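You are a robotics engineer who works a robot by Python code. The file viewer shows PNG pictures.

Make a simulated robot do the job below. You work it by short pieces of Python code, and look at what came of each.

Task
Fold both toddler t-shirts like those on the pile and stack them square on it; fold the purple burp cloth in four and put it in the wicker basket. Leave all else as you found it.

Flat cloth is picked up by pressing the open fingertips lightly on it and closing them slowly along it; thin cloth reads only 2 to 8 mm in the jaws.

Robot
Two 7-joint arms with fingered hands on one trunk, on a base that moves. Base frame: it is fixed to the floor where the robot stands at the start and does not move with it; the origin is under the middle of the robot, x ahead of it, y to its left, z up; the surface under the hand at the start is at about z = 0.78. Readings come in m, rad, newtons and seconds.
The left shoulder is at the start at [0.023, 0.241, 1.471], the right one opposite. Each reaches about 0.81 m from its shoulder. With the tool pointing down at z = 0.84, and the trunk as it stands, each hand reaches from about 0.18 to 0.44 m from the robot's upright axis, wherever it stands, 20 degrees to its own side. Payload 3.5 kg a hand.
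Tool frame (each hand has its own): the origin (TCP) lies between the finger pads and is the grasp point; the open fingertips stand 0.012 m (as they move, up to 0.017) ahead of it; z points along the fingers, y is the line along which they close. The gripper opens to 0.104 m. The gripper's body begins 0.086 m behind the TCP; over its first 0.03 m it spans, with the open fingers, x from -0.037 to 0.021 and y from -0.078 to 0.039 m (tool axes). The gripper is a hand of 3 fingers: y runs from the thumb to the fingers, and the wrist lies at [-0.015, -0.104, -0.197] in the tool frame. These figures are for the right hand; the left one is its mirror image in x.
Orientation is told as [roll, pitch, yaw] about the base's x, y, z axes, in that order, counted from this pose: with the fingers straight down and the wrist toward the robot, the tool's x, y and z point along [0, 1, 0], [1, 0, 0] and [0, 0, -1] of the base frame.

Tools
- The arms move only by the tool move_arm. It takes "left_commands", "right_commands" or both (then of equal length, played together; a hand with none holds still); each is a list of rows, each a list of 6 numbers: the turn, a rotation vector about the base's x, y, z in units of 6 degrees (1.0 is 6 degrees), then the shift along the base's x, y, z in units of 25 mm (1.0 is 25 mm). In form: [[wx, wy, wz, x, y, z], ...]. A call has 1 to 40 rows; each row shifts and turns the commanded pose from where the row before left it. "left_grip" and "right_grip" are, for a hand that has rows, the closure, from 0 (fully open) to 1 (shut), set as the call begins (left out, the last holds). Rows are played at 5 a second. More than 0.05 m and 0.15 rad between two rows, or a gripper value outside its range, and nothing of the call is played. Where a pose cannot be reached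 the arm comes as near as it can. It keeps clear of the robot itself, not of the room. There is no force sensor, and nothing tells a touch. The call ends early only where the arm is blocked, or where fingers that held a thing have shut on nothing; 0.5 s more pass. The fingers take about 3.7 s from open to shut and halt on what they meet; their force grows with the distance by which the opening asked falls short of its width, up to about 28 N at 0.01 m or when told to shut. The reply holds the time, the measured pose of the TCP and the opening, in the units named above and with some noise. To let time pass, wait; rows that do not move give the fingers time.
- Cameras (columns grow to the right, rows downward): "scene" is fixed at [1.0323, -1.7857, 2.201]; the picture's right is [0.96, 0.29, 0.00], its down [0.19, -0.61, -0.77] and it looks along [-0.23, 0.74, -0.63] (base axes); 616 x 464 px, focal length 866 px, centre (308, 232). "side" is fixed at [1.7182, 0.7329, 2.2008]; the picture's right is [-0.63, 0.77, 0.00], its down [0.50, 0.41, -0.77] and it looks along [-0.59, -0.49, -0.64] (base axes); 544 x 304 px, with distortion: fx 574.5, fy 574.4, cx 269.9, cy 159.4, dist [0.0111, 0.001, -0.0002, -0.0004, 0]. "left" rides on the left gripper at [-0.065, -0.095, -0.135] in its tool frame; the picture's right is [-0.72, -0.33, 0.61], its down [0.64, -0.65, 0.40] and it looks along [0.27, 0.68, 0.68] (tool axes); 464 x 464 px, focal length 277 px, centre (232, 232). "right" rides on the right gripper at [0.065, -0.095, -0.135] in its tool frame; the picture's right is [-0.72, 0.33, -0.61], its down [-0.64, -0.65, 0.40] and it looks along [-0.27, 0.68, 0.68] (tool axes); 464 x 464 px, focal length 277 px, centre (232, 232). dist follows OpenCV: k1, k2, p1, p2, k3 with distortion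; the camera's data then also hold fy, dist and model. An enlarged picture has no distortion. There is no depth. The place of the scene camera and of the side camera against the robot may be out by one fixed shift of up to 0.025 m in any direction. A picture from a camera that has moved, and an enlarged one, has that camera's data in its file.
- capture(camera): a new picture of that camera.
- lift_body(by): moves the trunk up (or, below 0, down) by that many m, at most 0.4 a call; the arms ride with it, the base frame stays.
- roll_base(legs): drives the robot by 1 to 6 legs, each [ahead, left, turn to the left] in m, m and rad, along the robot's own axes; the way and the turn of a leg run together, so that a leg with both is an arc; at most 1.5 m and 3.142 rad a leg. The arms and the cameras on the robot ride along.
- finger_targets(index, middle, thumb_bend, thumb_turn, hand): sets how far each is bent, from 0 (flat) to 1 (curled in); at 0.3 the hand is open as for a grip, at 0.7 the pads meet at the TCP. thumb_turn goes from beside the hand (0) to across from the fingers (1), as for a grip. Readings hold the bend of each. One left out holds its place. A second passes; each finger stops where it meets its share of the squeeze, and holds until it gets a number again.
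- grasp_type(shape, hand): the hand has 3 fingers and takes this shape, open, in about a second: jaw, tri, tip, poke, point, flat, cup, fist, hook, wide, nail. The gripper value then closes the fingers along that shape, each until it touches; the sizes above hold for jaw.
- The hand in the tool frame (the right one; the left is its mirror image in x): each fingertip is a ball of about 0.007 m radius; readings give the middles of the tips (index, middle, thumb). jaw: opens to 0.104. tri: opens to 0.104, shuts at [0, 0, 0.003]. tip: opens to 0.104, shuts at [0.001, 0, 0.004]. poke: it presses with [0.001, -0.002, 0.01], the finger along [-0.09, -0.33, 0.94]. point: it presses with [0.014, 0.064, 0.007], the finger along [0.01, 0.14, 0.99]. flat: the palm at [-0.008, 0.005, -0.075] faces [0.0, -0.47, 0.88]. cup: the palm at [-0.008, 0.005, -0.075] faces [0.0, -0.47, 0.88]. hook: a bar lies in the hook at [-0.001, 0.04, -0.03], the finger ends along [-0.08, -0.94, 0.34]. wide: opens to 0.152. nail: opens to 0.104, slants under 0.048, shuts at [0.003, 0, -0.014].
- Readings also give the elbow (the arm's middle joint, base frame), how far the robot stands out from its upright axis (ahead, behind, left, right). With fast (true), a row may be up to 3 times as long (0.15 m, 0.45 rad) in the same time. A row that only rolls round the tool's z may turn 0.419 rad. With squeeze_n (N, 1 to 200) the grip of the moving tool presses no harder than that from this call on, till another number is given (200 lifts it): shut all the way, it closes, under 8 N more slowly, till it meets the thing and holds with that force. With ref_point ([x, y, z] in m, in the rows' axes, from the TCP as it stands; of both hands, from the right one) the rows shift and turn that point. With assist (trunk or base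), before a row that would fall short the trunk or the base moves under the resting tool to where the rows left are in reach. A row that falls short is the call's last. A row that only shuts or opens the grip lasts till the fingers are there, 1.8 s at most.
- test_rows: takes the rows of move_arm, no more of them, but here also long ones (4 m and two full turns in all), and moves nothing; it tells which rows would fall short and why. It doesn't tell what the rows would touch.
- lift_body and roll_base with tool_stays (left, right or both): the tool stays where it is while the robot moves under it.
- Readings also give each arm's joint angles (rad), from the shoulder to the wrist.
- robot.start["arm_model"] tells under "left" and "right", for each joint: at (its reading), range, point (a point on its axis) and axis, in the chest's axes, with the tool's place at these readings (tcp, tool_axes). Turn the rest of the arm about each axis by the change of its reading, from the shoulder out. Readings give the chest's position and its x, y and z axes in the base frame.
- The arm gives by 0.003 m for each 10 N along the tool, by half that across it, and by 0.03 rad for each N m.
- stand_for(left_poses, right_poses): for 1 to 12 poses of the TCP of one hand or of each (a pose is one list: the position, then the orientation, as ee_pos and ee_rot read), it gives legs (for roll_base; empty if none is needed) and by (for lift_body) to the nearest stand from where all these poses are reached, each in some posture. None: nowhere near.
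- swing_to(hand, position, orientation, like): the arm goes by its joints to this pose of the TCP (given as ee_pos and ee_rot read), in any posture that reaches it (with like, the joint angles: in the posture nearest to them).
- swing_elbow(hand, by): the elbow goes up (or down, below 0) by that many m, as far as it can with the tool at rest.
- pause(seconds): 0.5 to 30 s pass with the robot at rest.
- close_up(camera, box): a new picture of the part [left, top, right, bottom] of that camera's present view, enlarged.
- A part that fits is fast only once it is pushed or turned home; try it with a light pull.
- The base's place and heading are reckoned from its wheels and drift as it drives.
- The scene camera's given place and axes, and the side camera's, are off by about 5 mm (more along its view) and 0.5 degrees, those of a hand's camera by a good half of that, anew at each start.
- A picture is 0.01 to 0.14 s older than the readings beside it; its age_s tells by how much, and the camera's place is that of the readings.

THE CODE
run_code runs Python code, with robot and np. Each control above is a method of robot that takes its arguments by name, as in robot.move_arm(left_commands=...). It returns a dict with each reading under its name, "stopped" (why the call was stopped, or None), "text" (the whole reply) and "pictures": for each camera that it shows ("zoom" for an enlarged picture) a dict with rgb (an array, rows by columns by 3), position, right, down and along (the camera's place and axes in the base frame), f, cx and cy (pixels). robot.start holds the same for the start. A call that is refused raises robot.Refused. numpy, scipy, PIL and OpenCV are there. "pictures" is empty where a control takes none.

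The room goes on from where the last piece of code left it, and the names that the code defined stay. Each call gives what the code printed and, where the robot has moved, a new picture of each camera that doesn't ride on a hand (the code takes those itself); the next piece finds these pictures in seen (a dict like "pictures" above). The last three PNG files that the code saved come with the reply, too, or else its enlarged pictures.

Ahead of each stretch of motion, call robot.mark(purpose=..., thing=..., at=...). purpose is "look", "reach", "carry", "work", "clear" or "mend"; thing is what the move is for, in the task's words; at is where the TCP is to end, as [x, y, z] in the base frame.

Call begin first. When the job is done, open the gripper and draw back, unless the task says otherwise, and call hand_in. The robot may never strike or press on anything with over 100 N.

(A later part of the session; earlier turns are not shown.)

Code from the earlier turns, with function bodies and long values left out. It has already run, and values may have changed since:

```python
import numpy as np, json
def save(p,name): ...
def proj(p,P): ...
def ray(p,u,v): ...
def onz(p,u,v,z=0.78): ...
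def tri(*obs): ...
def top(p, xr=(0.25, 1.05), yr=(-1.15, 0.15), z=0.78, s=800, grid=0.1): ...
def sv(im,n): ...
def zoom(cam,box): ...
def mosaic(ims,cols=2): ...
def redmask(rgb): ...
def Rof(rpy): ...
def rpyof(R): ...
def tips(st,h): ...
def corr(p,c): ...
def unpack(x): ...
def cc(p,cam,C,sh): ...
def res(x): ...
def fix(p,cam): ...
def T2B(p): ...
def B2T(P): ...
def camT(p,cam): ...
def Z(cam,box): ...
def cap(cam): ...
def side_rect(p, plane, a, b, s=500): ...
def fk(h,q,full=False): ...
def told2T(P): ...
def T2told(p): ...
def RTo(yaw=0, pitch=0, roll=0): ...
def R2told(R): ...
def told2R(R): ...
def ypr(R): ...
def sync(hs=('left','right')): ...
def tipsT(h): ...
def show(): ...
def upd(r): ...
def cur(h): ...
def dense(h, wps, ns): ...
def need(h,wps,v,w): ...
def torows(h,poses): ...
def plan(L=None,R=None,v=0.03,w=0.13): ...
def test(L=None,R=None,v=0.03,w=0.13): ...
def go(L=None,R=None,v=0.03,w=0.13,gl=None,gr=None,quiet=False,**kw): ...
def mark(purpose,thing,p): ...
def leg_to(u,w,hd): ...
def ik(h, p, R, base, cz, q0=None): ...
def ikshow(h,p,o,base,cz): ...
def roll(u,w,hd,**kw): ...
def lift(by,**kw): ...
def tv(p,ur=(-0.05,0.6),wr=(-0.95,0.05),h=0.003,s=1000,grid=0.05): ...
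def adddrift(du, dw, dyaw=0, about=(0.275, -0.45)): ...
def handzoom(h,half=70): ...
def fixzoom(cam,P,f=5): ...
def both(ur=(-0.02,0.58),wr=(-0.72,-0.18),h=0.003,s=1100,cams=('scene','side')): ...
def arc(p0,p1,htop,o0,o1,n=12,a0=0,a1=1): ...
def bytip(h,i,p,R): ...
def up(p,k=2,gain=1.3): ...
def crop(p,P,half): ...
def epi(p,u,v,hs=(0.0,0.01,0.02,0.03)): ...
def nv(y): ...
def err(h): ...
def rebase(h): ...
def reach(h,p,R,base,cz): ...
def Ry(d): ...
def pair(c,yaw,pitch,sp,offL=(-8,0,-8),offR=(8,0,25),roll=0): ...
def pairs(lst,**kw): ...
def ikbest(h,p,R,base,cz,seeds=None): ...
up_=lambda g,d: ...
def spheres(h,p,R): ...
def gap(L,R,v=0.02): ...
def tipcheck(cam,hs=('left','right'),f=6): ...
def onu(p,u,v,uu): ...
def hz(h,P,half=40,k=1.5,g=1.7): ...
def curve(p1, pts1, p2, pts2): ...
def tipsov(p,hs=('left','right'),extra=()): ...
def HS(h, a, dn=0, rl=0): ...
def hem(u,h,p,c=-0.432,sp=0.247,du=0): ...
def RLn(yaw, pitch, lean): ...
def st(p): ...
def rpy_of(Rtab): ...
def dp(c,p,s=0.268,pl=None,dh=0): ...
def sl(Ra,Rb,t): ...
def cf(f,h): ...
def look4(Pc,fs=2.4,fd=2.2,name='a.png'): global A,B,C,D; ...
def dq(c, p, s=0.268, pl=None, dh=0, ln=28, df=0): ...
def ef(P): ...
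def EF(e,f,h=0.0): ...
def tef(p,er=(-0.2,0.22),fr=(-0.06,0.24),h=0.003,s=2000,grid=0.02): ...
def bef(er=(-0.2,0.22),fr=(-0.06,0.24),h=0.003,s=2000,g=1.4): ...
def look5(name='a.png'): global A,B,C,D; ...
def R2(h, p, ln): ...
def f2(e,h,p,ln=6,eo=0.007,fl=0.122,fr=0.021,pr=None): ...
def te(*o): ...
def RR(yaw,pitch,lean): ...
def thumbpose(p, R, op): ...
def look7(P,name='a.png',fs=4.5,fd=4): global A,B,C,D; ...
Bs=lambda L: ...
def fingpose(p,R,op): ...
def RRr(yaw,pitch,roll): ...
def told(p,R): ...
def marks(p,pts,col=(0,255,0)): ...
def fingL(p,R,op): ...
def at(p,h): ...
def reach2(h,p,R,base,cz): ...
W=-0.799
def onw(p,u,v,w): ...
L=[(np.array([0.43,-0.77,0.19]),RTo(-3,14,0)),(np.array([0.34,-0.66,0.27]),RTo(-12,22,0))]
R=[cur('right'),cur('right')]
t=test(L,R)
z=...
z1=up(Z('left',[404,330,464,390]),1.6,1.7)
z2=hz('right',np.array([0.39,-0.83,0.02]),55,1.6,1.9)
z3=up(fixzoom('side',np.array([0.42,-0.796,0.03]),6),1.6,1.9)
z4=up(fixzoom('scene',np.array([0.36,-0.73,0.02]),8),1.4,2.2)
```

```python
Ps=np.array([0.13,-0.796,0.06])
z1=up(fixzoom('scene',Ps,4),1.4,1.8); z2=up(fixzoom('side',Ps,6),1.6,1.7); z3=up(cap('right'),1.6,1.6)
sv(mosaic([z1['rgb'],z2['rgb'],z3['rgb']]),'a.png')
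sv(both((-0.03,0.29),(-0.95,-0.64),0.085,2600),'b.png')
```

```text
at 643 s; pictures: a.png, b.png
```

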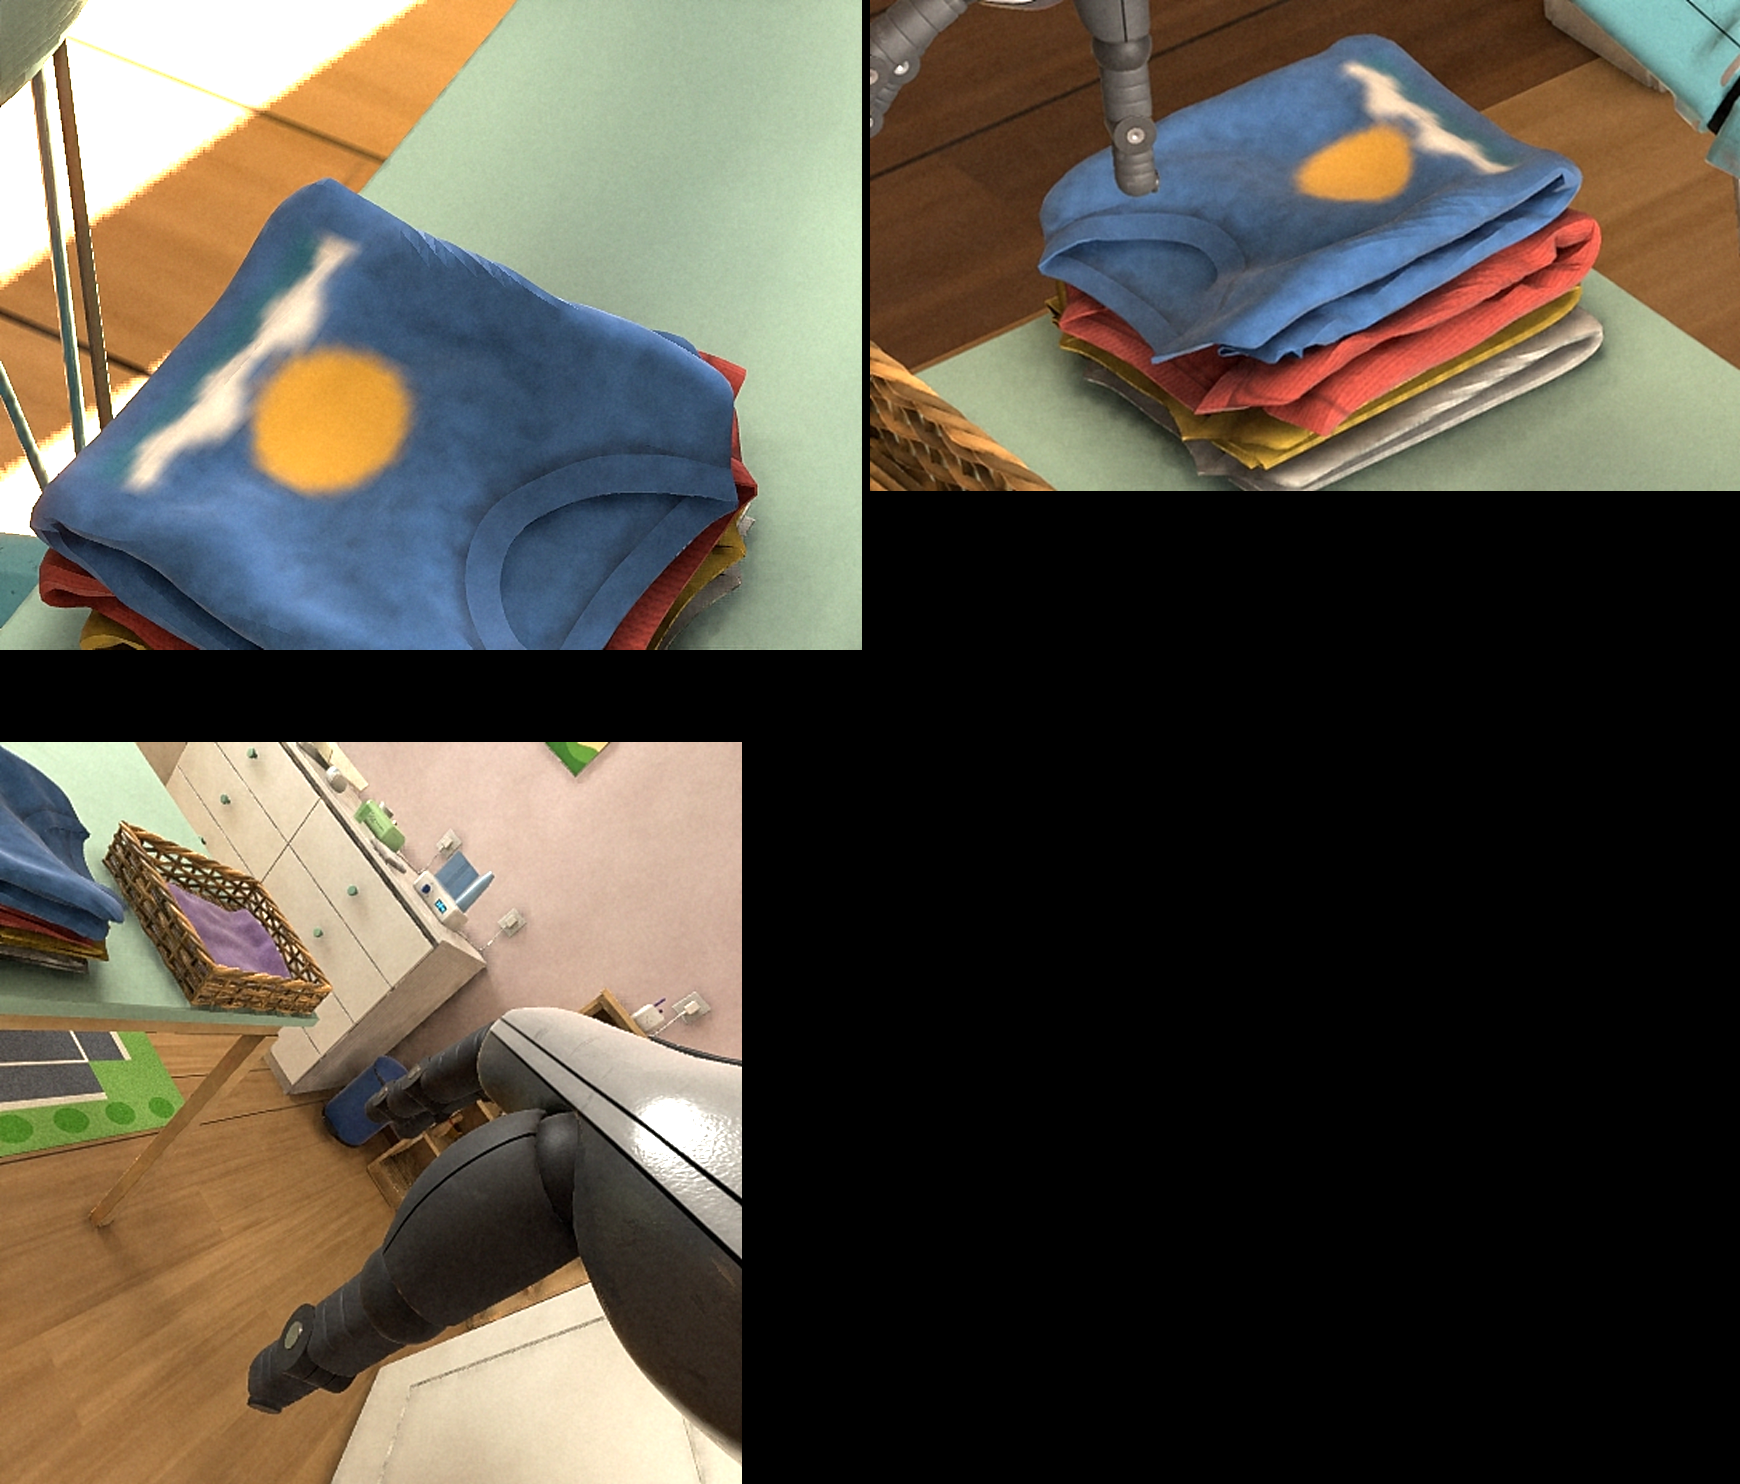

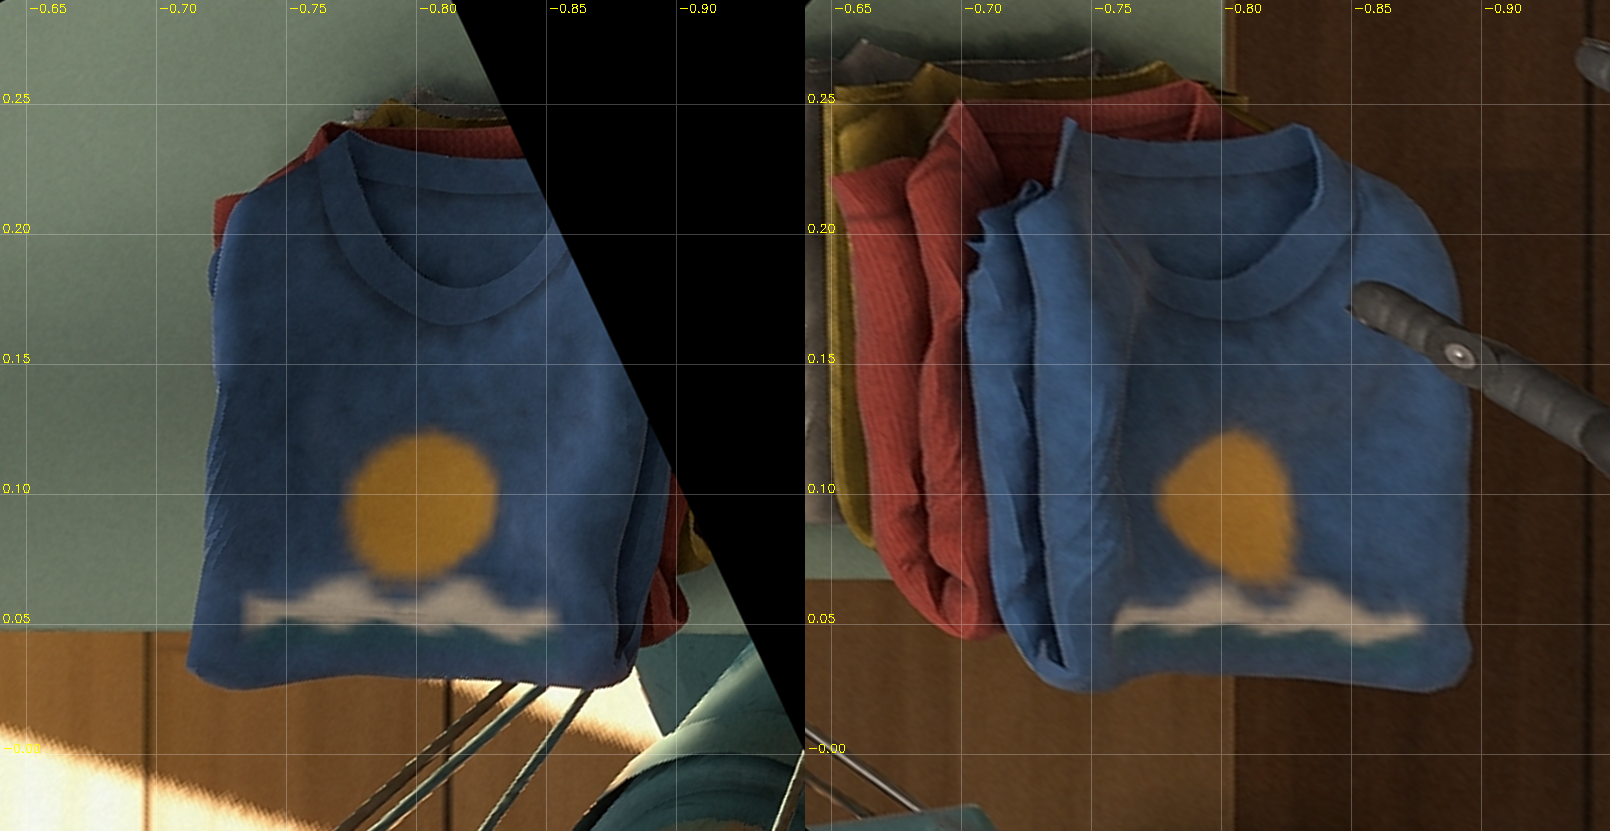

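Request:
hand_in()

```text
Handed in.
```

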